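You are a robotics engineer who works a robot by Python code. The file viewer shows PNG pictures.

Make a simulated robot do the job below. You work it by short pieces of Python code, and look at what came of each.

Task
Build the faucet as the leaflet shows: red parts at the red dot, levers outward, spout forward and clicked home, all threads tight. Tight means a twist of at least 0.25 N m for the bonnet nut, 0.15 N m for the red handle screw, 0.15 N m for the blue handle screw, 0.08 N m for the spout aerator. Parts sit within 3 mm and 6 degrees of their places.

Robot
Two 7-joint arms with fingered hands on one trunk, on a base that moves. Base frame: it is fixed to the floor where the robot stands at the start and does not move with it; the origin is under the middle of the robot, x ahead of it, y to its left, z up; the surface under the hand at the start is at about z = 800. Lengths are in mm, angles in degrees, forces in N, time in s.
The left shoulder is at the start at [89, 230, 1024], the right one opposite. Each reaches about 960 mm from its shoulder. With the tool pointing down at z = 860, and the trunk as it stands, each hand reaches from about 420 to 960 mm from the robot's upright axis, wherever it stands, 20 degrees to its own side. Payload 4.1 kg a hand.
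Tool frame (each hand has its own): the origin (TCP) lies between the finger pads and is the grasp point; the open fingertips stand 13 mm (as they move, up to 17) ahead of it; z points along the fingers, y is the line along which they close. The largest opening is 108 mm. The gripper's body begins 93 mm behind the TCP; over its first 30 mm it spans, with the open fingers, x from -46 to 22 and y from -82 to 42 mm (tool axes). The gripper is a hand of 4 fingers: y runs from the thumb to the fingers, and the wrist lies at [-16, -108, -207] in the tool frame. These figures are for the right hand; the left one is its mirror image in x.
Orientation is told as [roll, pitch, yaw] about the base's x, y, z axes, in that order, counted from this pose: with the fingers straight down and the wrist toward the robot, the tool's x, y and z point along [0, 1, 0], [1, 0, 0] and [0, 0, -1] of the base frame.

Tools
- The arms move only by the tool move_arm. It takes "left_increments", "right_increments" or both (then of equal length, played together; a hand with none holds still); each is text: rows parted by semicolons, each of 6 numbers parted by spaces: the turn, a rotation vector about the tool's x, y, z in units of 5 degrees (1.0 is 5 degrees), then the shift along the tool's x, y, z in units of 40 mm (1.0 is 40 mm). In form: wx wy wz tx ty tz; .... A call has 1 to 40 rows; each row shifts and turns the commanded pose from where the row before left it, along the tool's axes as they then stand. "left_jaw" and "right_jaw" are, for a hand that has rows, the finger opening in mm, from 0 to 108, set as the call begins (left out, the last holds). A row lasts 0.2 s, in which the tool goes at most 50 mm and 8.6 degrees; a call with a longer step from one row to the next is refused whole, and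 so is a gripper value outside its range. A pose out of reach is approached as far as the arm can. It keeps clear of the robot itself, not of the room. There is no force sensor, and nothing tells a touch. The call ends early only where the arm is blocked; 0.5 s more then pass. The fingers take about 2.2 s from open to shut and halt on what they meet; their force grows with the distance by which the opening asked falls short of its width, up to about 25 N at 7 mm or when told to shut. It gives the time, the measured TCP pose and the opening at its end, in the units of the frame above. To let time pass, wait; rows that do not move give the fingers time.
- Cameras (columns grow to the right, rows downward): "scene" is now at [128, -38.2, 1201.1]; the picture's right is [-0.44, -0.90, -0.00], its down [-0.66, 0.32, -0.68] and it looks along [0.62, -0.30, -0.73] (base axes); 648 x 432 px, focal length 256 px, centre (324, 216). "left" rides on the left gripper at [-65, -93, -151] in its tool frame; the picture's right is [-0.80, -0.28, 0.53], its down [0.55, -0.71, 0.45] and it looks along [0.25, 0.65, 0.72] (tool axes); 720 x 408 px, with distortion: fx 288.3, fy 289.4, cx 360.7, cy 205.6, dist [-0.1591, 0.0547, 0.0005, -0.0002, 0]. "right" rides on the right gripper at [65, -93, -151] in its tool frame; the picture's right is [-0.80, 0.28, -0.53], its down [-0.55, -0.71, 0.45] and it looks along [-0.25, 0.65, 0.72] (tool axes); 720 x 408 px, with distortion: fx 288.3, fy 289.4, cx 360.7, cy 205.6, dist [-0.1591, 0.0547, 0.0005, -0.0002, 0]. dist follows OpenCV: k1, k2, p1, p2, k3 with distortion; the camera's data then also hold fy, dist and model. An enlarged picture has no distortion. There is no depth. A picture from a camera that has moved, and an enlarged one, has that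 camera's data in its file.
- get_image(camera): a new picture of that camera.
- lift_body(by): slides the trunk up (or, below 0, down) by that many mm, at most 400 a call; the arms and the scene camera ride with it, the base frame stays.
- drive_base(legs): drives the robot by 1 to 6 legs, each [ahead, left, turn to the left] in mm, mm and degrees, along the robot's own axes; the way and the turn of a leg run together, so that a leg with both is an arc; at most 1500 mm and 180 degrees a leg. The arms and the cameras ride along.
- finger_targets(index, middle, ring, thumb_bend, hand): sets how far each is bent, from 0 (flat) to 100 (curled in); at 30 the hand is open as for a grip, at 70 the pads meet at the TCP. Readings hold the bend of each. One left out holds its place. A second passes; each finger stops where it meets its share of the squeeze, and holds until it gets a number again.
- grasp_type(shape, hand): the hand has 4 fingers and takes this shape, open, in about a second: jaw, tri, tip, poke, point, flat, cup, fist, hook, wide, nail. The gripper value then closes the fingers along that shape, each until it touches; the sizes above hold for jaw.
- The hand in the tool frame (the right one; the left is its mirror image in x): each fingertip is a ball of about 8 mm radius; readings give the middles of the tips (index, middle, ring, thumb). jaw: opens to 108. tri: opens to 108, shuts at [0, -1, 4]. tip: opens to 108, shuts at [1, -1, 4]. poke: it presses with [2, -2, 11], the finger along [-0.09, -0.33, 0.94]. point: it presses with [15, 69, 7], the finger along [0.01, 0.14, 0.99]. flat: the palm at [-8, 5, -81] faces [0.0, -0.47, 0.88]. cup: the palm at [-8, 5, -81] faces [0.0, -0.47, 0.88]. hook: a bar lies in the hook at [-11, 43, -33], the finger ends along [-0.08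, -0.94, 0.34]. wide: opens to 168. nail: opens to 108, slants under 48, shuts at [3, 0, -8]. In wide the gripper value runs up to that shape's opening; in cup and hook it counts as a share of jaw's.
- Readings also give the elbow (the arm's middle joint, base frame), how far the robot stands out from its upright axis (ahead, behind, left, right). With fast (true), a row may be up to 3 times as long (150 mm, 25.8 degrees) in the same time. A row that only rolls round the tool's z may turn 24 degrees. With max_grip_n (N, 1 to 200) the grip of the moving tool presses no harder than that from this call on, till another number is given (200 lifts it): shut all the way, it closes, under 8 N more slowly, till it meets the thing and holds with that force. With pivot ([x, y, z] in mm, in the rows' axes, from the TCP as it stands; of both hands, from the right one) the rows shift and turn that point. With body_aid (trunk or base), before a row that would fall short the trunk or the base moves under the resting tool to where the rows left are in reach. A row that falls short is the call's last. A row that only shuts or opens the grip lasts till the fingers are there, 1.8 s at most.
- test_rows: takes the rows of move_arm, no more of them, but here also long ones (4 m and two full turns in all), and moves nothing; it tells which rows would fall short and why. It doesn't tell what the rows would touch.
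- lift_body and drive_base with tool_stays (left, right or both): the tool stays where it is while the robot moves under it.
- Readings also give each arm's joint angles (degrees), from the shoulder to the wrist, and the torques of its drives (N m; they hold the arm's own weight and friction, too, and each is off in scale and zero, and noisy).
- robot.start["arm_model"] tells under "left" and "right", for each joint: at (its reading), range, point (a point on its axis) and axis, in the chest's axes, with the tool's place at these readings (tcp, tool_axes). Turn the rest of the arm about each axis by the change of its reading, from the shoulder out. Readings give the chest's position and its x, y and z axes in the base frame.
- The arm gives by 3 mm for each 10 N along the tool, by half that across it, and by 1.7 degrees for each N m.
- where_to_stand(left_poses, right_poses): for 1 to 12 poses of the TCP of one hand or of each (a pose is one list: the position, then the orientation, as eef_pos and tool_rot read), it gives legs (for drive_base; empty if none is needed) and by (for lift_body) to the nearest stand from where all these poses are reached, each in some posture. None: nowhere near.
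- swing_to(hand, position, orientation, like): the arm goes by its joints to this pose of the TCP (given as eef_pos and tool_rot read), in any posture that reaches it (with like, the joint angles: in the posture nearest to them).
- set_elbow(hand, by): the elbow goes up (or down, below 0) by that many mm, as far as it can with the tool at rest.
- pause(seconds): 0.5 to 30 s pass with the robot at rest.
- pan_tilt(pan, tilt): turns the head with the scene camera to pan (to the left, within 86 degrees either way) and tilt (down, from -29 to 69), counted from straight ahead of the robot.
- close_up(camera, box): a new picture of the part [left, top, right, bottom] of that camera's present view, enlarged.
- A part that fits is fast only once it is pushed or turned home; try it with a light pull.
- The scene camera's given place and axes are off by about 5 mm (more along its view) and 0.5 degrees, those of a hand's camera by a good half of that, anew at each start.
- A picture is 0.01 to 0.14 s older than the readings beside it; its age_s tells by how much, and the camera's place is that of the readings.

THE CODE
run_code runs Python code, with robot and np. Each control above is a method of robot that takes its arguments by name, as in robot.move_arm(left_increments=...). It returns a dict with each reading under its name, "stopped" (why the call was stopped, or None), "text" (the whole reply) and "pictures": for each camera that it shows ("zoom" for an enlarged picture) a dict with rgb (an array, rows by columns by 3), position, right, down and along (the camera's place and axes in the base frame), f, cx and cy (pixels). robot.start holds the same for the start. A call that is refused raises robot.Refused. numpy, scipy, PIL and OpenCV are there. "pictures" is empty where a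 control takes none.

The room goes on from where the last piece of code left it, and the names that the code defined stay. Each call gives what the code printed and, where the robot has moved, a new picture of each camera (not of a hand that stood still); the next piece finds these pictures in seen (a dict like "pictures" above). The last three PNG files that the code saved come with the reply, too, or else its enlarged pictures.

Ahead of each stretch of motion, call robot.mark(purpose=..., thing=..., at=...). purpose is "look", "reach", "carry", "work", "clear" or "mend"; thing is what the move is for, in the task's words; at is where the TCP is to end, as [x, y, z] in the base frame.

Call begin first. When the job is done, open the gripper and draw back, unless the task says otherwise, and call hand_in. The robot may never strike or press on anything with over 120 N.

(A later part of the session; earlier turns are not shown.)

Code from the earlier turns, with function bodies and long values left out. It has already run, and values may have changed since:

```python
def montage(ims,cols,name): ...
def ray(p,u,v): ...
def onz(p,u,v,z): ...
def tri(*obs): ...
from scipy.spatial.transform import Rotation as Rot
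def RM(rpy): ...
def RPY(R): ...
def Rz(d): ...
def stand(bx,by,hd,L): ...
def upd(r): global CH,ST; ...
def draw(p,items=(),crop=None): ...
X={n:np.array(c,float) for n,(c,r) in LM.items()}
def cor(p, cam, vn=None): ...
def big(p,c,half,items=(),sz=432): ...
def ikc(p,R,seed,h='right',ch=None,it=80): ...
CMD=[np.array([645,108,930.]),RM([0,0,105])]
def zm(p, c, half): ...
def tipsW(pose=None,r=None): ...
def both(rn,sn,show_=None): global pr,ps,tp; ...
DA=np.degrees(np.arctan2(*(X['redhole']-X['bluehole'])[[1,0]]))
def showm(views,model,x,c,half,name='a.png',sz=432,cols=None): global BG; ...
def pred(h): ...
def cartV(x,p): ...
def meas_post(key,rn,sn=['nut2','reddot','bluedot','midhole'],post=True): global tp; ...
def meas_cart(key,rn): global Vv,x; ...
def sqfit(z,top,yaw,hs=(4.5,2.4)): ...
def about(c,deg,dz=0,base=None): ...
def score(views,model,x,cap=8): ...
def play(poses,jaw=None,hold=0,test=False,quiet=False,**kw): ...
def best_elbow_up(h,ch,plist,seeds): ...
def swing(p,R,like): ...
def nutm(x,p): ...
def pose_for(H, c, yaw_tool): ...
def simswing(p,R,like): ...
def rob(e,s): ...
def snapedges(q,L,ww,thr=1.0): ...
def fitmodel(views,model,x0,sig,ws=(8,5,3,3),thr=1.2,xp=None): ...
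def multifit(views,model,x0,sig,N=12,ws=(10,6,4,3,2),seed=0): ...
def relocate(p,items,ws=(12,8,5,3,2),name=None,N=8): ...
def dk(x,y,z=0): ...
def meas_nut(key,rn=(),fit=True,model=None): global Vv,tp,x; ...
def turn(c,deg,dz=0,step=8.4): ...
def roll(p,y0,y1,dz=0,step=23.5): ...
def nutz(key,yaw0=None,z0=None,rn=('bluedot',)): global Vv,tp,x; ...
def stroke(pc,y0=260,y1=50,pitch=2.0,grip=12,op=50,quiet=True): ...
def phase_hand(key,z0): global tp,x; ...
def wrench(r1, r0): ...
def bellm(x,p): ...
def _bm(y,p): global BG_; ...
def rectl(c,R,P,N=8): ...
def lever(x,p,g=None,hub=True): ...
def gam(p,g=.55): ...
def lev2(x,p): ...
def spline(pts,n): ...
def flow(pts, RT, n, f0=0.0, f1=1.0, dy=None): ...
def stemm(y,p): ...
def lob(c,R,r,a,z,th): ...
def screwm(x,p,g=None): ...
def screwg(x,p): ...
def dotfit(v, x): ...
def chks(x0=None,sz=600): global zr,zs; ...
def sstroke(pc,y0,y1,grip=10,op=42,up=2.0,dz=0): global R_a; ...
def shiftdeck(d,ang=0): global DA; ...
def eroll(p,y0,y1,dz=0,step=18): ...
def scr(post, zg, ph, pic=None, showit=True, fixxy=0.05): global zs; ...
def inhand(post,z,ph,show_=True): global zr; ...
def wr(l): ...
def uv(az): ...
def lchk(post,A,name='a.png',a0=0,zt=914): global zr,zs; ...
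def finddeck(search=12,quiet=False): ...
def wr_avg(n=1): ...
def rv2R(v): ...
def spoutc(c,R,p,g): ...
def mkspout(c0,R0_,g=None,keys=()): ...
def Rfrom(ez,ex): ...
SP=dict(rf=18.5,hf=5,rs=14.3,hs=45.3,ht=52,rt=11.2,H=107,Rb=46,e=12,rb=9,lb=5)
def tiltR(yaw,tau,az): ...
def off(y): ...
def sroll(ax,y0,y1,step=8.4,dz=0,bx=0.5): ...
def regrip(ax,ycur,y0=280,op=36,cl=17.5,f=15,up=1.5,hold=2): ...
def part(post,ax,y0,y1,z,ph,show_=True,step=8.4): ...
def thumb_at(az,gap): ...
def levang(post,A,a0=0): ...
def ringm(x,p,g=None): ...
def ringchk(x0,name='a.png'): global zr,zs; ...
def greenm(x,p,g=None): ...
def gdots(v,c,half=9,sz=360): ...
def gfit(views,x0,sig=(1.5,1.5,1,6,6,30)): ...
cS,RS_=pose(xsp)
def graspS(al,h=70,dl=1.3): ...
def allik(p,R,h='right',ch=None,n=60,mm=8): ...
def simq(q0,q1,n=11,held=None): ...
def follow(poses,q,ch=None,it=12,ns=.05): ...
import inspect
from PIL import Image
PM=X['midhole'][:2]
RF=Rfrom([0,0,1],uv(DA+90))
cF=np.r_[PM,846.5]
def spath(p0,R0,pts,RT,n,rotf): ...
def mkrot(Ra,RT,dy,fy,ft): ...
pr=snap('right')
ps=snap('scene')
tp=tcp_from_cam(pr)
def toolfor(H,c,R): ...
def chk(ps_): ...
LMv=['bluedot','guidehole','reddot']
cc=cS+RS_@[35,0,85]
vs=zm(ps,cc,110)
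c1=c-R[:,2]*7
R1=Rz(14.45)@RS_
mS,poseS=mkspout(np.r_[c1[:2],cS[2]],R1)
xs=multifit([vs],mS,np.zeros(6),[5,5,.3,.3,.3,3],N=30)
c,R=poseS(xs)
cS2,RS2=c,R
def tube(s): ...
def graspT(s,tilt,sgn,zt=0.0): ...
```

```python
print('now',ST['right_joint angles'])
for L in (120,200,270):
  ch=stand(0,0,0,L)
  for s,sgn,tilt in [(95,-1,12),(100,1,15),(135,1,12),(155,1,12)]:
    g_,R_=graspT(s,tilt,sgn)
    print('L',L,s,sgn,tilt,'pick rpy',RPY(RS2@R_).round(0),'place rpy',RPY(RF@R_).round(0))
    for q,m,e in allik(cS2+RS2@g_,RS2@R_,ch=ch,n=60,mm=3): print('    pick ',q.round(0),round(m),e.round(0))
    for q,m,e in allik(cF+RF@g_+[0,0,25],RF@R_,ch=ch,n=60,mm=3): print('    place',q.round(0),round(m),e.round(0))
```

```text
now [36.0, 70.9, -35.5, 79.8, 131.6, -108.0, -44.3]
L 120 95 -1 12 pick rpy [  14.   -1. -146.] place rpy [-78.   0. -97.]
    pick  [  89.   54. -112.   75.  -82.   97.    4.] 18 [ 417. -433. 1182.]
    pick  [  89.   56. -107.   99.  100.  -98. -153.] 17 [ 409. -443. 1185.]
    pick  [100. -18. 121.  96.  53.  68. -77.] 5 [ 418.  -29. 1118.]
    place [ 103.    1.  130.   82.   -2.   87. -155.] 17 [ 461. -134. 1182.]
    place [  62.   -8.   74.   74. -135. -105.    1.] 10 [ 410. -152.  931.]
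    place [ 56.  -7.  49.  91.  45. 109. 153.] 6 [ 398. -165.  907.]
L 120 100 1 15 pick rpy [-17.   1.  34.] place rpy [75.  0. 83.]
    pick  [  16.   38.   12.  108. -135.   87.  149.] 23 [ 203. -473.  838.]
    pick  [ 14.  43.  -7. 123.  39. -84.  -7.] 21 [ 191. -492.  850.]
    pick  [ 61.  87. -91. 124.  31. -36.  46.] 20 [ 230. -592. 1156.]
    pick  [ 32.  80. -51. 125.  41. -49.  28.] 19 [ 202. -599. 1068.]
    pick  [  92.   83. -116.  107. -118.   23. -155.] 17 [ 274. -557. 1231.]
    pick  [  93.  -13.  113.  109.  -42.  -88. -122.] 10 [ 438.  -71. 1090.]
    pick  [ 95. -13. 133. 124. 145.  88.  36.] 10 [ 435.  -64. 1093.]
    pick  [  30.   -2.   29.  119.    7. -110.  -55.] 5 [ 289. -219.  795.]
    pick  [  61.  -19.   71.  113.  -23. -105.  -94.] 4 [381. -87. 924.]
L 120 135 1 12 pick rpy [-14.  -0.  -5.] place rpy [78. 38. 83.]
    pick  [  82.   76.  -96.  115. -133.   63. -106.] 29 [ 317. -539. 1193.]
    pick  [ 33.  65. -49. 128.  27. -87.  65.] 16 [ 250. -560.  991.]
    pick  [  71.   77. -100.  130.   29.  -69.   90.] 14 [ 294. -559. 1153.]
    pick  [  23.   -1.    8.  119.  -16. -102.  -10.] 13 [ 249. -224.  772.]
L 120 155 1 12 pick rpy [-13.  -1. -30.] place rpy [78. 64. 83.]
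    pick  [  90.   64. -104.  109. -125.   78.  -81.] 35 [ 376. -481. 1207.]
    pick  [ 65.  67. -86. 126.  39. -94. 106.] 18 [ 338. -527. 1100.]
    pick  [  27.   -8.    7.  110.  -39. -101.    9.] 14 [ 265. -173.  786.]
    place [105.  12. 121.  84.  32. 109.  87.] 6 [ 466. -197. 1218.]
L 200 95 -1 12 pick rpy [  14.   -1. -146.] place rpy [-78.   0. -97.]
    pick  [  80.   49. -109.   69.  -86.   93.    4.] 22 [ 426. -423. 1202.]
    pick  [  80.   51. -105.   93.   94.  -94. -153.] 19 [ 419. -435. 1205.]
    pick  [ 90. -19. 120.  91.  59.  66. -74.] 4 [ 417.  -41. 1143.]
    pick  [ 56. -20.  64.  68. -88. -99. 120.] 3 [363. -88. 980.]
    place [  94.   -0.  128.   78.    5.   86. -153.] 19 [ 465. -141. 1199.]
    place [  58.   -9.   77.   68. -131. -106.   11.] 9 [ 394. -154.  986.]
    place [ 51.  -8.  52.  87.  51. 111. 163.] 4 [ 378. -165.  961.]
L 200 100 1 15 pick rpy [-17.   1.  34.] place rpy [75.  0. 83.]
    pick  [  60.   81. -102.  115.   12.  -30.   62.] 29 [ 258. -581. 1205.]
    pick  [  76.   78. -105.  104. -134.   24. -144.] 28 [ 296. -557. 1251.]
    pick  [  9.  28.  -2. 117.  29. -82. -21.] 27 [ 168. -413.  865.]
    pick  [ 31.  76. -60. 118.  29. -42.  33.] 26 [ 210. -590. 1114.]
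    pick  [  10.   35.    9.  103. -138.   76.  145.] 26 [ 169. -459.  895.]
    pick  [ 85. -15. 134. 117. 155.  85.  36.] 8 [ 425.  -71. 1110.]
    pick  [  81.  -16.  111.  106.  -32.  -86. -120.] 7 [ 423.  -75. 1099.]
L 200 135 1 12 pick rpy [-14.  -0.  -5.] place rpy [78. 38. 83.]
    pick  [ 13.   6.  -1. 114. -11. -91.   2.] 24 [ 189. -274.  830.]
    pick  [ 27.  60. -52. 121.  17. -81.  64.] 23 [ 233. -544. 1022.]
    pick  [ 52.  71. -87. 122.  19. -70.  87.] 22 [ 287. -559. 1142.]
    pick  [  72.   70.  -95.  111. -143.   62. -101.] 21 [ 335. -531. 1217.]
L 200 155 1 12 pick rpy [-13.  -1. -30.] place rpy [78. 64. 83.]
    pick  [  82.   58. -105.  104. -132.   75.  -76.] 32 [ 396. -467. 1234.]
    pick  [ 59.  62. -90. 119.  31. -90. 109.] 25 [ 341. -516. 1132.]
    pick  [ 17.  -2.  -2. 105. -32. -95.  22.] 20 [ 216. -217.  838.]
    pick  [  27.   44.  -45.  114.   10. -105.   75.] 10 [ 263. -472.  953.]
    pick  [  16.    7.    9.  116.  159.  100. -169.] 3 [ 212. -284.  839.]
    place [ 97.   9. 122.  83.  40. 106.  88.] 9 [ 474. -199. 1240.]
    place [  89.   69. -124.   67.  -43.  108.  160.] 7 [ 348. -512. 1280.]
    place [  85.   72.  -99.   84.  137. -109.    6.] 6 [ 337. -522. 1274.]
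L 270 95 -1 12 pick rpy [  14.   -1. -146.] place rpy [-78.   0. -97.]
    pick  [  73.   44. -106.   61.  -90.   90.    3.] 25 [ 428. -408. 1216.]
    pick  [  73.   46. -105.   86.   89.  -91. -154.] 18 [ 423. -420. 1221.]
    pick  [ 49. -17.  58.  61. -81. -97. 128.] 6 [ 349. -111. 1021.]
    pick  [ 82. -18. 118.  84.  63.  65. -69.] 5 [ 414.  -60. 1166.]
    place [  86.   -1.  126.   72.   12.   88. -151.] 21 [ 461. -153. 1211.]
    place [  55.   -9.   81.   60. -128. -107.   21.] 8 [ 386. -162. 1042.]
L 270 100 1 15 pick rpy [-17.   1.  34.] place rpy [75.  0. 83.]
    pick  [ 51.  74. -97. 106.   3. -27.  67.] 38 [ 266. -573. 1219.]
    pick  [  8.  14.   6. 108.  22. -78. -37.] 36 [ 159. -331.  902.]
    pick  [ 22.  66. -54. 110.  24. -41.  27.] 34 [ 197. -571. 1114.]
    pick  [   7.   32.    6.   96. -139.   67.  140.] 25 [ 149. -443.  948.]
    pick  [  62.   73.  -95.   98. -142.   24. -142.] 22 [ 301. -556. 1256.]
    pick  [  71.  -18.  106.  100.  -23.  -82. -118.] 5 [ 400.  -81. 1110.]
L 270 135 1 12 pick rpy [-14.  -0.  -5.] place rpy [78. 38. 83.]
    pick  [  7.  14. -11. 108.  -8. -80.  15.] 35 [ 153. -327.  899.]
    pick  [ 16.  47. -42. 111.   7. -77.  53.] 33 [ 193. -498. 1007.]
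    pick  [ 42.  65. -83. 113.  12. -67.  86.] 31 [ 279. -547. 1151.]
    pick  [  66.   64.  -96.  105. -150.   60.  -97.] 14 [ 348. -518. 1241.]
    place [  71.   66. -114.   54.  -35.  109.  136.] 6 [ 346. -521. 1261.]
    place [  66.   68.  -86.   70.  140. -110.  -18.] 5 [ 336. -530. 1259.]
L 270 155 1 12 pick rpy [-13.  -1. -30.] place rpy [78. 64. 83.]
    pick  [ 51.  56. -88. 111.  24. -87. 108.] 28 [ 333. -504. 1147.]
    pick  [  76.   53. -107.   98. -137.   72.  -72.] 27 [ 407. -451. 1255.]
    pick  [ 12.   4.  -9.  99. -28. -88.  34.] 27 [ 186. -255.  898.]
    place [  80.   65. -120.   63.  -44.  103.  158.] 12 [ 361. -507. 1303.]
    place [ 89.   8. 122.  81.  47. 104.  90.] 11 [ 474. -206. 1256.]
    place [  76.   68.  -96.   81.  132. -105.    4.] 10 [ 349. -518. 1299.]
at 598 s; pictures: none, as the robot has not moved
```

```python
seeds=[[66,68,-86,70,140,-110,-18],[46,73,-60,77,135,-96,-61],[60,90,-90,90,130,-90,-40]]
def best(p,R,ch):
    b=(-99,None,None)
    for s_ in seeds:
        q,ok,mg,E=ikc(p,R,s_,ch=ch)
        if ok and mg>b[0]: b=(mg,q,E)
    return b
for s,tilt in [(100,15),(115,15),(130,15),(145,15)]:
    g_,R_=graspT(s,tilt,1); print('s',s)
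    for (bx,by,hd) in [(0,0,0),(0,-150,0),(0,-300,0),(0,-300,20),(0,-450,0),(0,-450,30)]:
        row=[]
        for L in (200,270,340,410):
            b=best(cF+RF@g_+[0,0,25],RF@R_,stand(bx,by,hd,L)); b2=best(cF+RF@g_+[0,0,-5],RF@R_,stand(bx,by,hd,L)); row.append('%3d/%3d'%(b[0],b2[0]))
        print('  ',(bx,by,hd),row)
```

```text
s 100
   (0, 0, 0) ['-99/-99', '-99/-99', '-99/-99', '-99/-99']
   (0, -150, 0) ['  5/  5', '  5/  5', '  4/  3', '  2/-99']
   (0, -300, 0) [' 16/ 16', ' 16/ 16', ' 15/ 14', ' 13/ 11']
   (0, -300, 20) [' 19/ 20', ' 20/ 20', ' 20/ 20', ' 19/ 18']
   (0, -450, 0) [' 24/ 24', ' 24/ 23', ' 22/ 22', ' 20/ 18']
   (0, -450, 30) [' 28/ 30', ' 31/ 30', ' 30/ 30', ' 29/ 28']
s 115
   (0, 0, 0) ['-99/-99', '  2/-99', '-99/-99', '-99/-99']
   (0, -150, 0) ['  8/  9', '  9/ 10', ' 10/  9', '  8/  7']
   (0, -300, 0) [' 18/ 18', ' 19/ 19', ' 19/ 19', ' 18/ 17']
   (0, -300, 20) [' 20/ 23', ' 25/ 25', ' 25/ 25', ' 24/ 24']
   (0, -450, 0) [' 25/ 25', ' 26/ 26', ' 25/ 25', ' 24/ 23']
   (0, -450, 30) [' 26/ 28', ' 31/ 34', ' 35/ 34', ' 34/ 33']
s 130
   (0, 0, 0) ['  2/  2', '  4/  4', '  5/  5', '  4/  2']
   (0, -150, 0) [' 12/ 13', ' 14/ 15', ' 15/ 16', ' 16/ 15']
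   (0, -300, 0) [' 19/ 20', ' 21/ 22', ' 22/ 23', ' 23/ 22']
   (0, -300, 20) [' 21/ 24', ' 27/ 29', ' 30/ 30', ' 30/ 30']
   (0, -450, 0) [' 25/ 25', ' 26/ 27', ' 27/ 27', ' 27/ 26']
   (0, -450, 30) [' 24/ 26', ' 28/ 30', ' 34/ 37', ' 39/ 39']
s 145
   (0, 0, 0) ['  5/  6', '  8/ 10', ' 11/ 11', ' 12/ 12']
   (0, -150, 0) [' 13/ 14', ' 16/ 17', ' 18/ 19', ' 19/ 19']
   (0, -300, 0) [' 19/ 20', ' 21/ 22', ' 23/ 23', ' 24/ 24']
   (0, -300, 20) [' 22/ 25', ' 28/ 30', ' 31/ 32', ' 32/ 32']
   (0, -450, 0) [' 21/ 22', ' 24/ 24', ' 25/ 25', ' 25/ 25']
   (0, -450, 30) [' 25/ 26', ' 28/ 30', ' 33/ 36', ' 39/ 39']
at 598 s; pictures: none, as the robot has not moved
```

```python
def sideR(A,p,up):
    # hand's back toward az A, pitched p from the vertical; up=+1 index finger uppermost
    z=np.r_[-uv(A)[:2]*np.sin(np.radians(p)),-np.cos(np.radians(p))]; x=up*np.r_[-uv(A)[:2]*np.cos(np.radians(p)),np.sin(np.radians(p))]
    return np.stack([x,np.cross(z,x),z],1)
TIP=np.r_[PM+89.3*uv(DA+90)[:2],930]
print(TIP)
def sweep(p,up,ch,A0=90,h='right'):
    res=[]
    for q,m,e in allik(TIP,sideR(A0,p,up),ch=ch,n=40,mm=8)[:5]:
        lim=[]
        for sg in (-1,1):
            As=[A0+sg*8*k for k in range(1,18)]; o=follow([(TIP,sideR(A,p,up)) for A in As],q,ch=ch,it=14); last=A0; ql=q
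            for A,(qq,ok,mg,E) in zip(As,o):
                if not ok or mg<5 or E[2]<900 or np.abs(qq-ql).max()>25: break
                last=A; ql=qq
            lim.append(last)
        res.append((lim,q.round(0).tolist()))
    return res
for st in [(0,0,0,270),(0,-280,0,270),(0,-280,0,380)]:
    for p,up in [(45,1),(45,-1)]:
        print(st,p,up)
        for r_ in sweep(p,up,stand(*st)): print('    ',r_)
```

```text
[ 446.9  -363.95  930.  ]
(0, 0, 0, 270) 45 1
     ([-46, 138], [87.0, 49.0, -115.0, 111.0, 111.0, -98.0, -94.0])
     ([-46, 186], [85.0, 48.0, -118.0, 88.0, -75.0, 100.0, 65.0])
(0, 0, 0, 270) 45 -1
     ([90, 90], [-4.0, 1.0, -14.0, 130.0, -43.0, -88.0, -17.0])
     ([-46, 98], [93.0, 53.0, -126.0, 132.0, -144.0, 97.0, -82.0])
(0, -280, 0, 270) 45 1
     ([-46, 186], [90.0, 15.0, -103.0, 88.0, 129.0, -101.0, -81.0])
     ([-46, 226], [90.0, 13.0, -118.0, 69.0, -52.0, 102.0, 76.0])
(0, -280, 0, 270) 45 -1
     ([-46, 146], [110.0, 5.0, -121.0, 106.0, -104.0, 89.0, -71.0])
     ([-38, 114], [108.0, 9.0, -125.0, 129.0, 71.0, -94.0, 129.0])
(0, -280, 0, 380) 45 1
     ([-46, 186], [78.0, 8.0, -106.0, 75.0, 118.0, -101.0, -85.0])
     ([-46, 218], [76.0, 6.0, -115.0, 52.0, -63.0, 103.0, 71.0])
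(0, -280, 0, 380) 45 -1
     ([-46, 138], [93.0, 0.0, -124.0, 95.0, -115.0, 92.0, -71.0])
     ([-38, 122], [88.0, 6.0, -129.0, 116.0, 59.0, -101.0, 126.0])
     ([74, 226], [-1.0, -11.0, -45.0, 95.0, -64.0, -94.0, 20.0])
at 598 s; pictures: none, as the robot has not moved
```

```python
z=robot.close_up(camera='scene',box=[290,290,510,432])['pictures']['zoom']
zc=cor(z,'scene',ps['vn'])
im=draw(zc,[np.array([[x,y,0] for x in range(200,701,50) for y in range(-700,1,50)],float)])
Image.fromarray(np.vstack([z['rgb'],im])).save('a.png')
z2=robot.close_up(camera='right',box=[0,100,400,408])['pictures']['zoom']
zc2=cor(z2,'right',pr['vn'])
im2=draw(zc2,[np.array([[x,y,0] for x in range(-300,501,100) for y in range(-1000,1,100)],float)])
Image.fromarray(np.vstack([z2['rgb'],im2])).save('b.png')
print(robot.start.keys()); print(robot.start['text'][:3000])
```

```text
dict_keys(['stopped', 'text', 'time_s', 'left_eef_pos', 'left_tool_rot', 'left_opening', 'left_shape', 'left_bend', 'left_fingertips', 'left_joint angles', 'left_joint torques', 'left_elbow', 'right_eef_pos', 'right_tool_rot', 'right_opening', 'right_shape', 'right_bend', 'right_fingertips', 'right_joint angles', 'right_joint torques', 'right_elbow', 'trunk travel left (down, up)', 'robot x, y, heading', 'stands out', 'chest position', 'chest axes', 'head pan, tilt', 'pictures', 'arm_model'])
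time_s: 0.0
left_eef_pos: [673.3, -32.6, 1139.4]
left_tool_rot: [0.1, 0.1, 0.0]
left_opening: 107.6
left_shape: jaw
left_bend: [30.0, 30.0, 30.0, 30.0]
left_fingertips: [[-9.4, 60.8, 4.1], [10.3, 61.8, 3.2], [28.5, 62.5, 0.3], [7.3, -60.7, 2.0]]
left_joint angles: [117.6, 34.4, -66.9, 58.3, -98.6, 92.6, -131.0]
left_joint torques: [23.94, 7.54, 10.77, -3.59, 0.38, -0.94, -0.13]
left_elbow: [417.3, 259.8, 1224.1]
right_eef_pos: [470.6, -521.6, 1143.7]
right_tool_rot: [0.1, 0.1, 0.0]
right_opening: 107.8
right_shape: jaw
right_bend: [30.0, 30.0, 30.0, 30.0]
right_fingertips: [[9.9, 61.1, 3.8], [-10.0, 62.1, 3.9], [-28.8, 62.1, -0.1], [-7.3, -60.5, 2.0]]
right_joint angles: [17.2, 146.9, -29.4, 88.2, -21.4, 56.6, 155.4]
right_joint torques: [4.73, 12.92, 6.3, -8.48, 1.41, -0.68, -0.01]
right_elbow: [32.8, -462.6, 1304.0]
trunk travel left (down, up): [-500.0, 440.0]
robot x, y, heading: [1.1, 0.8, -0.1]
stands out: [756.0, 289.0, 331.0, 649.0]
chest position: [3.7, -1.3, 993.5]
chest axes: [[1.0, 0.0, -0.0033], [0.0, 1.0, 0.0018], [0.0033, -0.0018, 1.0]]
head pan, tilt: [-26.0, 46.6]
at 598 s; pictures: a.png, b.png
```

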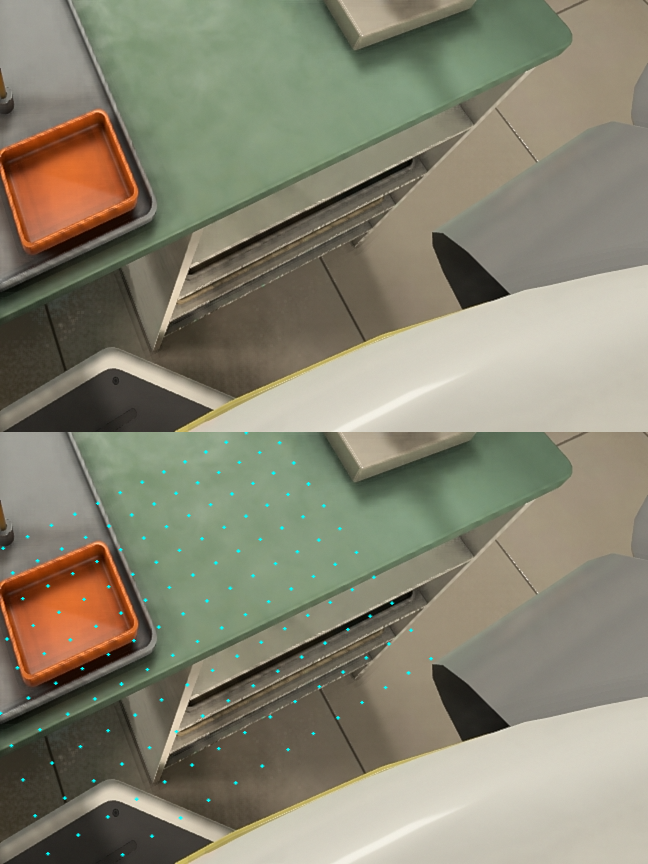

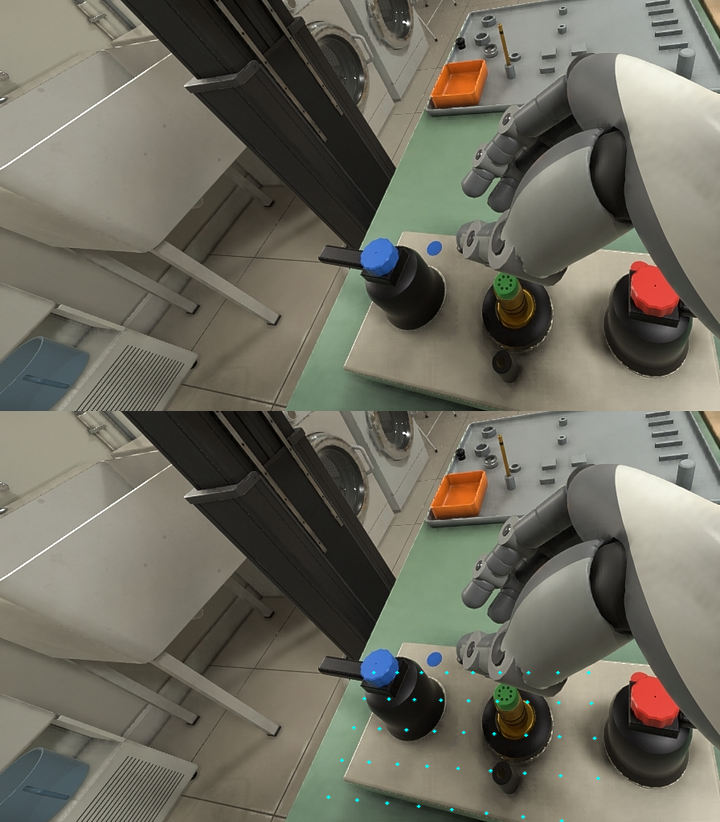

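```python
print('pedestal feet',onz(zc,155,351,0),onz(zc,356,247,0))
print('pedestal top',onz(zc,195,235,770),onz(zc,531,71,770))
for h in (100,200,250,300,350): print(h,'base corner',onz(zc,108,347,h),onz(zc,235,400,h),onz(zc,0,415,h))
print('table edge',onz(zc,150,246,798.5),onz(zc,560,52,798.5))
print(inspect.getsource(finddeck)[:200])
```

```text
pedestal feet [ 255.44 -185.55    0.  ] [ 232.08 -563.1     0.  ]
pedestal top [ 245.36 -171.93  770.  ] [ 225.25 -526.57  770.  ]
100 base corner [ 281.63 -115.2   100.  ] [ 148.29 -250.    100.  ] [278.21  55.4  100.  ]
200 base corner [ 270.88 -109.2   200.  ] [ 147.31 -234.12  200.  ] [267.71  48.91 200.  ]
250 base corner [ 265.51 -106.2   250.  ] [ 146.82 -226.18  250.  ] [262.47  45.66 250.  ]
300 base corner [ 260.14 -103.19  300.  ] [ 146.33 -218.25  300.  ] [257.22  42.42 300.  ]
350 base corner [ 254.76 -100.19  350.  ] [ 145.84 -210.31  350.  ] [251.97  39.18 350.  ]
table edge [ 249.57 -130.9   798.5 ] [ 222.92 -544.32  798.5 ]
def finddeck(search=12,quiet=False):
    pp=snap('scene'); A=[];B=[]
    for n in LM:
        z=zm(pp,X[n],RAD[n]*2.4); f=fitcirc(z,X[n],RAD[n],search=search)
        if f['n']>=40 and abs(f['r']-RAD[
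at 598 s; pictures: none, as the robot has not moved
```

```python
for uv_ in [(275,322),(193,310),(270,205),(190,368),(160,405)]: print(uv_,onz(zc2,*uv_,0))
for h in (500,600): print('sink front',h,onz(zc2,157,250,h),onz(zc2,245,150,h))
print('sink rim',onz(zc2,0,165,850),onz(zc2,165,60,850))
for s,tilt in [(92,5),(92,12),(100,10)]:
    g_,R_=graspT(s,tilt,1); print('s',s,tilt)
    for (bx,by,hd) in [(-60,-300,0),(-60,-300,30),(-65,-400,0),(-65,-400,15),(-65,-400,30),(-65,-400,45)]:
        row=[]
        for L in (200,270,340):
            ch=stand(bx,by,hd,L)
            b=best(cF+RF@g_+[0,0,50],RF@R_,ch); b2=best(cF+RF@g_+[0,0,-5],RF@R_,ch); row.append('%3d/%3d'%(b[0],b2[0]))
        print('  ',(bx,by,hd),row)
```

```text
(275, 322) [-613.26 -229.65    0.  ]
(193, 310) [-1028.54  -201.75     0.  ]
(270, 205) [-991.13  292.85    0.  ]
(190, 368) [-868.11 -388.61    0.  ]
(160, 405) [-897.76 -494.65    0.  ]
sink front 500 [-615.66 -213.11  500.  ] [-598.17  153.5   500.  ]
sink front 600 [-439.2  -267.36  600.  ] [-424.48   40.99  600.  ]
sink rim [-625.76 -214.2   850.  ] [-560.46  154.4   850.  ]
s 92 5
   (-60, -300, 0) ['  5/  4', '  3/  2', '  2/-99']
   (-60, -300, 30) [' 10/ 10', ' 10/  9', '  9/  7']
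   (-65, -400, 0) [' 11/  9', '  9/  6', '  5/-99']
   (-65, -400, 15) [' 15/ 14', ' 14/ 13', ' 12/ 10']
   (-65, -400, 30) [' 17/ 16', ' 16/ 15', ' 15/ 13']
   (-65, -400, 45) [' 16/ 16', ' 16/ 15', ' 15/ 14']
s 92 12
   (-60, -300, 0) ['  8/  8', '  7/  6', '  5/  2']
   (-60, -300, 30) [' 12/ 13', ' 13/ 13', ' 13/ 12']
   (-65, -400, 0) [' 13/ 13', ' 13/ 11', ' 10/  6']
   (-65, -400, 15) [' 18/ 18', ' 18/ 17', ' 17/ 15']
   (-65, -400, 30) [' 19/ 20', ' 20/ 19', ' 19/ 18']
   (-65, -400, 45) [' 18/ 19', ' 19/ 19', ' 19/ 19']
s 100 10
   (-60, -300, 0) ['  7/  7', '  6/  5', '  4/  2']
   (-60, -300, 30) [' 12/ 12', ' 12/ 12', ' 12/ 11']
   (-65, -400, 0) [' 13/ 12', ' 12/ 10', '  9/  4']
   (-65, -400, 15) [' 17/ 17', ' 17/ 16', ' 16/ 14']
   (-65, -400, 30) [' 18/ 19', ' 19/ 18', ' 18/ 17']
   (-65, -400, 45) [' 17/ 18', ' 18/ 18', ' 18/ 17']
at 598 s; pictures: none, as the robot has not moved
```

```python
cc=tp[0]+tp[1]@[0,0,-35]
v=zm(pr,cc,70); vs=zm(ps,cc,70)
tipsw=tipsW(tp)
B1=big(v,cc,70,[tipsw],sz=700); B2=big(vs,cc,70,[tipsw],sz=700)
montage([B1['img'],B2['img']],2,'a.png')
print(tp[1].T@(ps['position']-tp[0]))
```

```text
[621.23 347.97 -55.52]
at 598 s; pictures: a.png
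```

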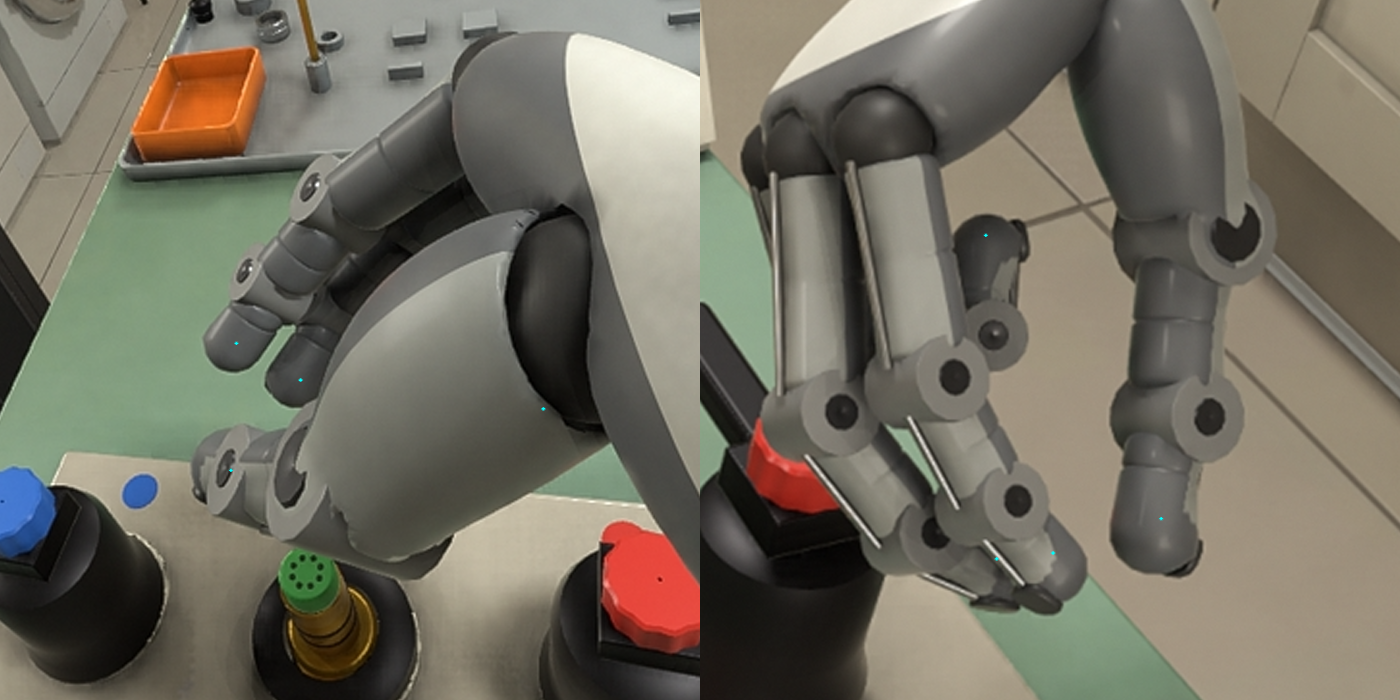

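```python
JT={}
for n,a,b in [('iPIP',(311,187),(255,377)),('iDIP',(245,270),(318,500)),('tIP',(227,465),(510,416)),('tMCP',(290,480),(537,233))]:
    P=tri((B1,*a),(B2,*b)); P=P[0] if isinstance(P,tuple) else P
    JT[n]=tp[1].T@(P-tp[0]); print(n,JT[n])
def ontoolx(B,u,v,x):
    d=ray(B,u,v); d=d[1] if isinstance(d,tuple) else d
    o=tp[1].T@(B['position']-tp[0]); d=tp[1].T@d; return o+d*(x-o[0])/d[0]
for n,uv_,x in [('index nail',(358,610),8.9),('index end',(380,590),8.9),('index pad',(385,555),8.9),('thumb end',(460,574),0),('thumb nail',(490,573),0),('thumb pad',(411,535),0),('thumb back',(503,550),0),('iMCP',(185,135),9),('mPIP',(142,411),-3),('rDIP',(293,335),-20)]:
    print(n,ontoolx(B2,*uv_,x))
print(ST['right_fingertips'])
```

```text
iPIP [ 19.94  32.22 -34.56]
iDIP [18.15 23.53 -8.59]
tIP [  9.   -25.56 -15.87]
tMCP [ 11.84 -38.56 -49.82]
index nail [ 8.9  14.76 15.04]
index end [ 8.9   9.28 12.18]
index pad [8.9  6.71 5.68]
thumb end [  0.   -13.59  13.66]
thumb nail [  0.   -20.09  14.83]
thumb pad [ 0.   -4.82  3.82]
thumb back [  0.   -23.93  10.91]
iMCP [  9.    30.26 -83.24]
mPIP [ -3.    44.93 -31.82]
rDIP [-20.     0.31 -39.86]
[[8.9, 13.3, 3.9], [-10.7, 14.7, 4.4], [-27.4, -6.8, -60.3], [-0.3, -16.5, 2.9]]
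at 598 s; pictures: none, as the robot has not moved
```

```python
RS2=Rz(33.6-np.degrees(np.arctan2(RS_[1,0],RS_[0,0])))@RS_; cS2=np.array([640.3,-457.5,817.2])
Pg=cS2+RS2@np.array([0,0,108.]); print('tube centre',Pg)
Rk2=RM([0,0,33.6-6.5]); pk2=np.r_[Pg[:2]+0.7*Rk2[:2,1],812.5]
H3=(Rk2.T@(cS2-pk2),Rk2.T@RS2); print(H3)
hov2=pk2+[0,0,42]
qn=np.array(ST['right_joint angles'])
ps_=flow([np.array([505,-410,970.]),np.array([565,-374,920.]),hov2],Rk2,11,0,0.85)
o=follow(ps_,qn,it=20)
for (p,R),(q,ok,m,e) in zip(ps_,o): print(p.round(0),RPY(R).round(0),q.round(0),ok,round(m),'elb',e.round(0))
play(ps_,test=True)
qk=follow([(pk2,Rk2)],o[-1][0],it=40)[0][0]; print('pick',qk)
def carry(H,p0,R0,al,zend=903,n=14):
    pe,Re=toolfor(H,np.r_[PM,zend],Rfrom([0,0,1],uv(al)))
    rv=Rot.from_matrix(Re@R0.T).as_rotvec(); c0=p0+R0@H[0]
    C=spline([c0,c0+[-6,10,35],np.array([600,-412,905.]),np.array([520,-405,925.]),np.r_[PM+[22,14],915],np.r_[PM,zend]],n)
    out=[]
    for k in range(n):
        R=Rot.from_rotvec(rv*min(1,(k+1)/(n-2))).as_matrix()@R0; out.append((C[k]-R@H[0],R))
    return out
cp=carry(H3,pk2,Rk2,33)
for (p,R),(q,ok,m,e) in zip(cp,follow(cp,qk,it=20)): print(p.round(0),RPY(R).round(0),q.round(0),ok,round(m),'elb',e.round(0),'fl',(p+R@H3[0]).round(0))
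```

```text
tube centre [ 580.54 -367.67  812.33]
(array([-107.19,   11.58,   -4.7 ]), array([[ 0.11, -0.05,  0.99],
       [ 0.99, -0.01, -0.11],
       [ 0.01,  1.  ,  0.05]]))
max step 30.3 max rot 7.61
[ 451. -443.  975.] [43.  0. 74.] [  34.   74.  -35.   83.  132. -100.  -44.] True 15 elb [ 235. -585. 1192.]
[ 466. -434.  975.] [37.  0. 69.] [ 32.  76. -33.  87. 131. -92. -42.] True 23 elb [ 221. -592. 1199.]
[ 484. -423.  973.] [32.  0. 63.] [ 30.  77. -30.  92. 128. -83. -39.] True 32 elb [ 210. -596. 1202.]
[ 504. -410.  970.] [27.  0. 57.] [ 28.  78. -29.  97. 123. -75. -34.] True 40 elb [ 202. -599. 1202.]
[ 526. -397.  962.] [22.  0. 52.] [ 26.  77. -28. 101. 116. -66. -28.] True 43 elb [ 198. -600. 1198.]
[ 547. -384.  944.] [17.  0. 46.] [ 26.  77. -31. 106. 106. -57. -20.] True 38 elb [ 198. -598. 1190.]
[ 563. -375.  924.] [12.  0. 40.] [ 25.  76. -34. 110.  93. -49.  -9.] True 34 elb [ 197. -597. 1183.]
[ 571. -371.  905.] [ 7.  0. 35.] [ 24.  75. -38. 113.  77. -44.   4.] True 31 elb [ 194. -595. 1173.]
[ 577. -369.  884.] [ 2.  0. 29.] [ 21.  72. -41. 115.  58. -44.  18.] True 29 elb [ 191. -590. 1151.]
[ 580. -368.  866.] [-0.  0. 27.] [ 20.  70. -41. 114.  51. -44.  22.] True 30 elb [ 190. -584. 1132.]
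[ 581. -367.  854.] [-0.  0. 27.] [ 20.  68. -42. 113.  50. -44.  22.] True 31 elb [ 191. -580. 1125.]
every row is in reach
right fingertips at the last pose, as now bent (base frame): [[590.0, -353.0, 851.0], [599.0, -370.0, 851.0], [587.0, -395.0, 915.0], [567.0, -375.0, 852.0]]
pick [ 18.51  64.66 -43.55 108.1   47.19 -40.68  20.1 ]
[ 581. -365.  837.] [ 8.  1. 27.] [ 22.  69. -44. 108.  63. -39.  15.] True 36 elb [ 201. -580. 1131.] fl [ 639. -455.  827.]
[ 579. -363.  866.] [15.  2. 27.] [ 26.  72. -44. 107.  80. -40.   9.] True 37 elb [ 209. -586. 1157.] fl [ 637. -451.  842.]
[ 577. -360.  896.] [23.  2. 27.] [ 28.  73. -41. 104.  95. -44.   3.] True 40 elb [ 214. -588. 1172.] fl [ 632. -445.  858.]
[ 572. -352.  929.] [31.  3. 28.] [ 29.  74. -37. 102. 106. -50.   1.] True 42 elb [ 215. -589. 1178.] fl [ 624. -432.  878.]
[ 563. -344.  960.] [38.  4. 28.] [ 28.  74. -32. 101. 115. -55.   0.] True 43 elb [ 213. -590. 1178.] fl [ 611. -418.  896.]
[ 552. -345.  983.] [46.  4. 28.] [ 26.  73. -26.  98. 122. -61.  -0.] True 42 elb [ 207. -591. 1171.] fl [ 594. -411.  908.]
[ 532. -351. 1002.] [54.  5. 29.] [ 22.  72. -20.  96. 128. -66.   0.] True 36 elb [ 194. -592. 1162.] fl [ 568. -407.  917.]
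[ 509. -359. 1016.] [62.  5. 30.] [ 17.  71. -13.  95. 133. -72.   2.] True 31 elb [ 176. -593. 1147.] fl [ 539. -405.  924.]
[ 491. -370. 1024.] [69.  6. 30.] [ 13.  68.  -6.  92. 137. -78.   4.] True 27 elb [ 163. -589. 1126.] fl [ 513. -406.  925.]
[ 476. -392. 1026.] [77.  6. 31.] [ 10.  64.  -1.  87. 139. -86.   6.] True 25 elb [ 154. -580. 1103.] fl [ 491. -416.  922.]
[ 464. -418. 1025.] [85.  6. 32.] [  9.  60.   3.  80. 141. -94.   8.] True 21 elb [ 153. -570. 1082.] fl [ 471. -430.  918.]
[ 456. -440. 1022.] [93.  7. 32.] [  10.   57.    7.   73.  143. -101.   11.] True 14 elb [ 157. -559. 1065.] fl [ 456. -440.  914.]
[ 445. -448. 1016.] [93.  7. 32.] [   8.   56.    9.   73.  141. -103.   12.] True 12 elb [ 149. -557. 1058.] fl [ 444. -448.  908.]
[ 437. -452. 1011.] [93.  7. 32.] [   7.   55.   11.   73.  141. -104.   12.] True 11 elb [ 144. -555. 1053.] fl [ 437. -453.  903.]
at 598 s; pictures: scene
```

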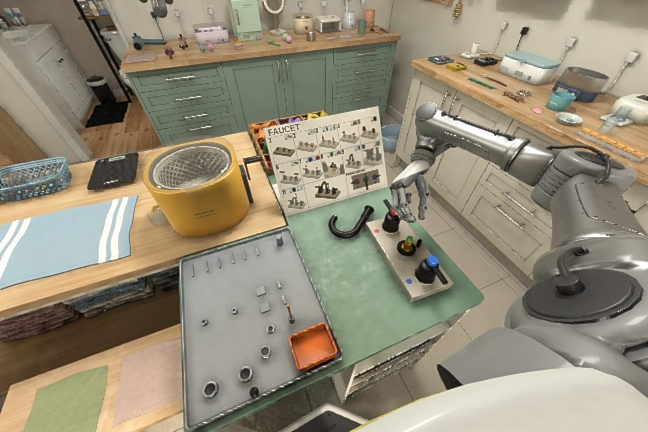

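```python
robot.mark(purpose='mend',thing='spout',at=pk2.tolist())
play(ps_,jaw=31,max_grip_n=25)
both(LMv,LMv)
mS,poseS=mkspout(cS2,RS2)
cc=cS2+RS2@[30,0,90]
v=zm(pr,cc,90); vs=zm(ps,cc,100)
xs=multifit([v,vs],mS,np.zeros(6),[1.5,1.5,.4,.3,.3,1],N=8)
c,R=poseS(xs); print('tube pt',c+R@[0,0,108],'in tool',tp[1].T@(c+R@[0,0,108]-tp[0]))
showm([v,vs],mS,xs,cc,100,sz=650)
r_hov=dict(ST)
```

```text
t 601.0 pos [582.4, -367.7, 856.2] rot [0.0, 0.0, 27.2] open 30.2 stop None
  q [20.9, 69.2, -43.5, 113.0, 49.7, -42.7, 23.0] elbow [188.9, -583.8, 1132.7] chest [4.7, -2.3, 1262.4]
  tips [[8.4, 23.1, 3.9], [-9.7, 23.1, 4.2], [-27.4, -6.8, -60.3], [-1.0, -24.5, 3.6]] bend [59.0, 59.0, 95.0, 59.0] tq [11.66, 13.91, 9.44, 1.39, -0.96, 0.89, -0.01]
  cmd [ 581.16 -367.36  854.5 ] [-0.   0.  27.1] dev [ 1.24 -0.34  1.7 ]
   r449 corr [-0.06 -0.61  0.2  -0.01  0.01 -0.01] used ['reddot'] bad []
   s450 corr [ 0.02 -0.03 -0.05 -0.    0.    0.  ] used ['bluedot', 'guidehole', 'reddot'] bad []
tcp by cam [ 580.2  -366.51  855.3 ] [ 0.06  0.08 27.18] vs cmd [-0.96  0.84  0.8 ]
  score 5.79 [ 0.8  -0.39  0.42 -0.06  0.02  0.17]
  score 5.79 [ 0.8  -0.4   0.41 -0.05  0.03  0.18]
tube pt [ 581.07 -368.25  812.68] in tool [-1.98  0.04 42.62]
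at 601 s; pictures: scene, right, a.png
```

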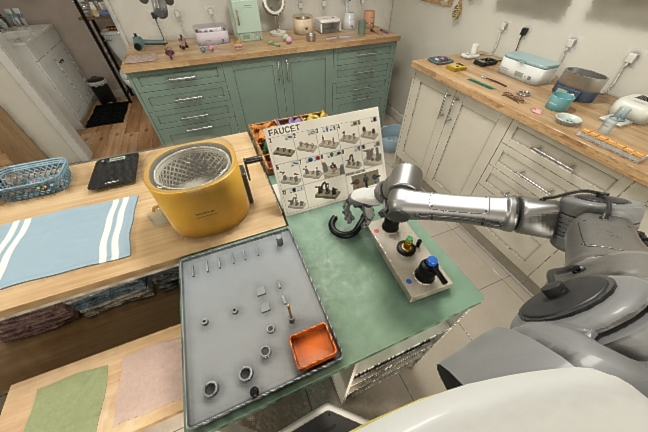

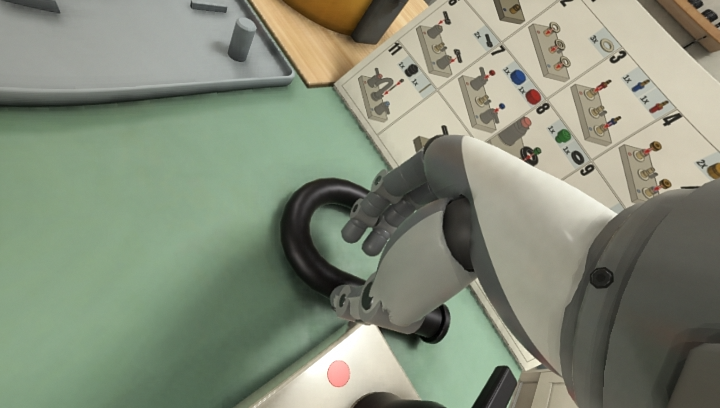

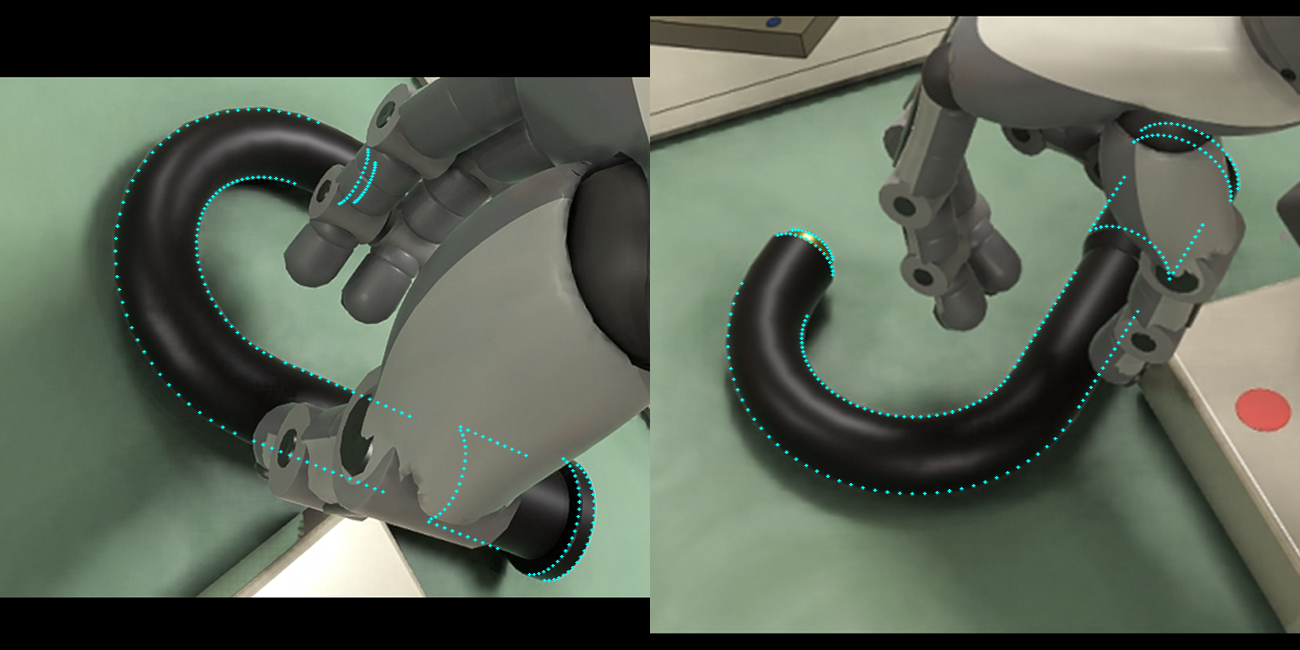

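```python
cS2,RS2=c,R
tgt=np.r_[(CMD[0]+Rk2@[-1.0,0.7,0])[:2],811.6]
p0=CMD[0].copy()
play([(np.r_[tgt[:2],z],Rk2) for z in (836,820,814,811.6)])
print(wrench(ST,r_hov))
both(LMv,LMv)
mS,poseS=mkspout(cS2,RS2)
v=zm(pr,cc,70); vs=zm(ps,cc,70)
xs=multifit([v,vs],mS,np.zeros(6),[1,1,.3,.2,.2,.7],N=4)
c,R=poseS(xs); print('tube pt',c+R@[0,0,108],'in tool',tp[1].T@(c+R@[0,0,108]-tp[0]))
showm([v,vs],mS,xs,c+R@[10,0,108],60,sz=650)
```

```text
t 602.0 pos [581.9, -367.6, 813.6] rot [0.0, 0.1, 27.2] open 30.3 stop None
  q [19.5, 65.3, -45.0, 108.2, 47.0, -40.0, 21.1] elbow [188.6, -572.9, 1107.6] chest [4.4, -2.1, 1262.5]
  tips [[8.4, 23.1, 3.9], [-9.7, 23.1, 4.2], [-27.4, -6.8, -60.3], [-2.9, -23.9, 3.3]] bend [59.0, 59.0, 95.0, 59.0] tq [9.84, 12.6, 8.33, 0.79, -0.88, 0.61, -0.11]
  cmd [ 582.24 -367.93  811.6 ] [ 0.   0.  27.1] dev [-0.34  0.33  2.  ]
(array([ 0.89,  0.65, -4.07, -0.16, -0.08, -0.03]), array([1.69, 1.01, 1.38, 0.22, 0.29, 0.15]))
   r451 corr [ 0.85  0.67  0.12  0.02  0.   -0.  ] used ['reddot'] bad []
   s452 corr [ 0.01  0.03 -0.03 -0.    0.    0.01] used ['bluedot', 'guidehole', 'reddot'] bad []
tcp by cam [ 581.51 -367.57  812.92] [ 0.07 -0.05 27.18] vs cmd [-0.73  0.36  1.32]
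  score 4.70 [ 0.64 -0.37 -0.48 -0.09  0.03  0.11]
  score 4.70 [ 0.64 -0.37 -0.47 -0.09  0.04  0.12]
tube pt [ 581.52 -368.74  812.09] in tool [-1.05 -0.53  0.84]
at 602 s; pictures: scene, right, a.png
```

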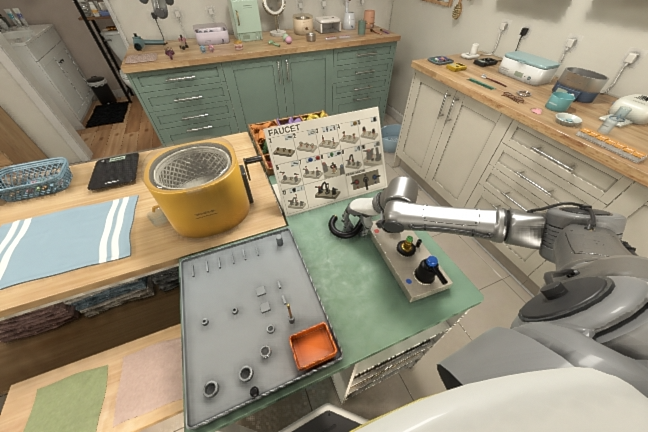

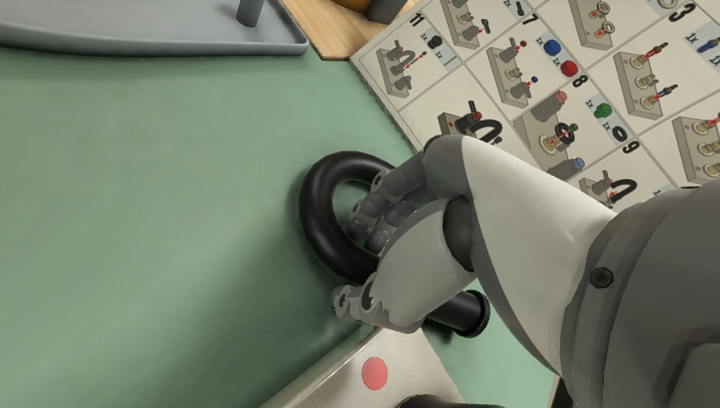

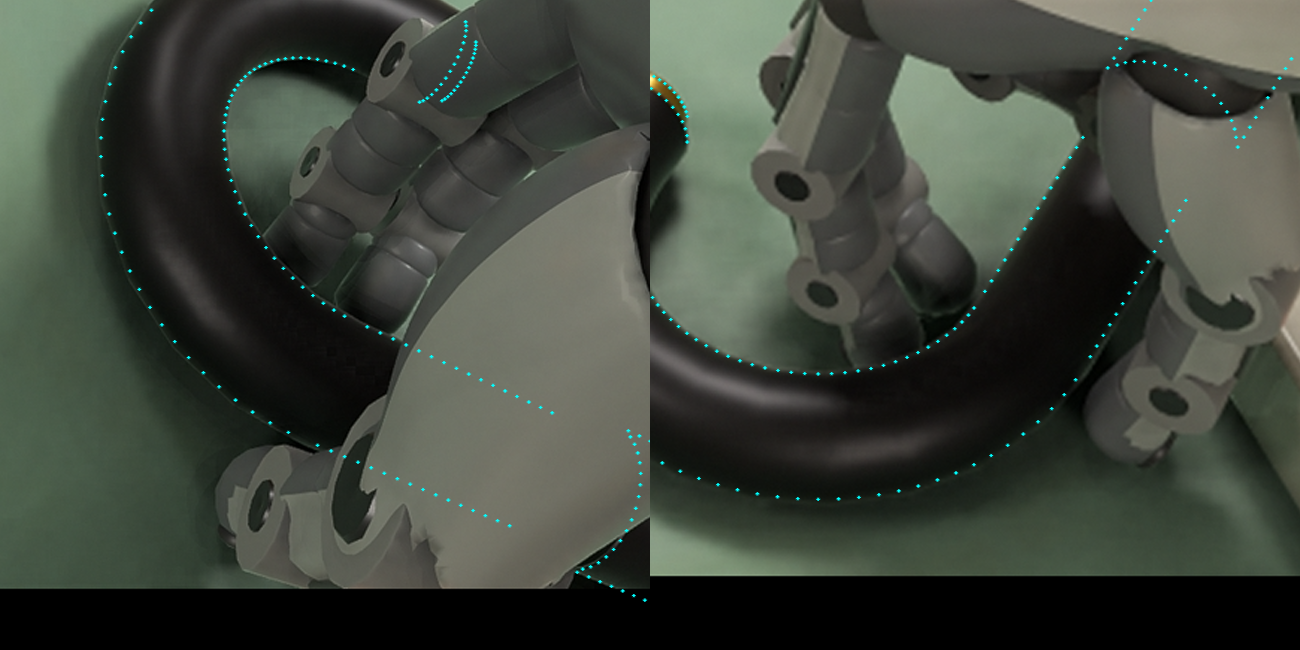

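```python
play([],hold=1,jaw=15,max_grip_n=25)
def inhand(c0,R0_,sig,N=6,ctr=(25,0,100),half=80,sz=650,loc=True):
    global mS,poseS,xs,v,vs
    mS,poseS=mkspout(c0,R0_); cc=c0+R0_@np.array(ctr,float)
    v=zm(pr,cc,half); vs=zm(ps,cc,half)
    xs=multifit([v,vs],mS,np.zeros(6),sig,N=N); c,R=poseS(xs); H=(tp[1].T@(c-tp[0]),tp[1].T@R)
    print('flange',c,'tube pt in tool',H[0]+H[1]@[0,0,108],'rot vs H3 (spout axes)',np.degrees(Rot.from_matrix(H3[1].T@H[1]).as_rotvec()))
    print('tips in spout',((np.array(ST['right_fingertips'])-H[0])@H[1])[[0,1,3]].tolist().__repr__()[:0],((np.array(ST['right_fingertips'])-H[0])@H[1])[[0,1,3]].round(1).tolist())
    showm([v,vs],mS,xs,cc,half,sz=sz); return c,R,H
both(LMv,LMv)
c,R,H4=inhand(c,R,[1,1,1,1,1,1.5])
```

```text
t 602.7 pos [583.0, -367.4, 813.1] rot [0.0, -0.1, 27.1] open 20.0 stop None
  q [19.5, 65.4, -44.9, 108.1, 46.9, -39.9, 21.2] elbow [188.6, -572.9, 1107.6] chest [4.6, -2.0, 1262.4]
  tips [[9.7, 19.8, 4.9], [-8.9, 16.4, 3.6], [-27.4, -6.8, -60.3], [-1.2, -20.6, 3.4]] bend [61.0, 63.0, 95.0, 62.0] tq [8.58, 12.43, 7.49, 1.14, -0.61, 0.23, -0.06]
  cmd [ 582.24 -367.93  811.6 ] [ 0.   0.  27.1] dev [0.76 0.53 1.5 ]
   r453 corr [ 0.83  0.66  0.11  0.02  0.   -0.  ] used ['reddot'] bad []
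   s454 corr [-0.01  0.03  0.02  0.01  0.01  0.02] used ['bluedot', 'guidehole', 'reddot'] bad []
tcp by cam [ 582.3  -367.67  813.55] [ 0.04 -0.17 27.14] vs cmd [0.06 0.25 1.95]
  score 5.18 [-0.11  0.06 -0.07  0.24 -0.22  0.03]
  score 5.18 [-0.11  0.06 -0.08  0.25 -0.23  0.04]
flange [ 641.63 -458.2   817.07] tube pt in tool [-0.49 -1.29  1.39] rot vs H3 (spout axes) [-0.04 -0.28 -0.04]
tips in spout  [[22.2, 2.8, 115.8], [16.6, 2.5, 97.7], [-19.2, 2.2, 109.7]]
at 603 s; pictures: scene, right, a.png
```

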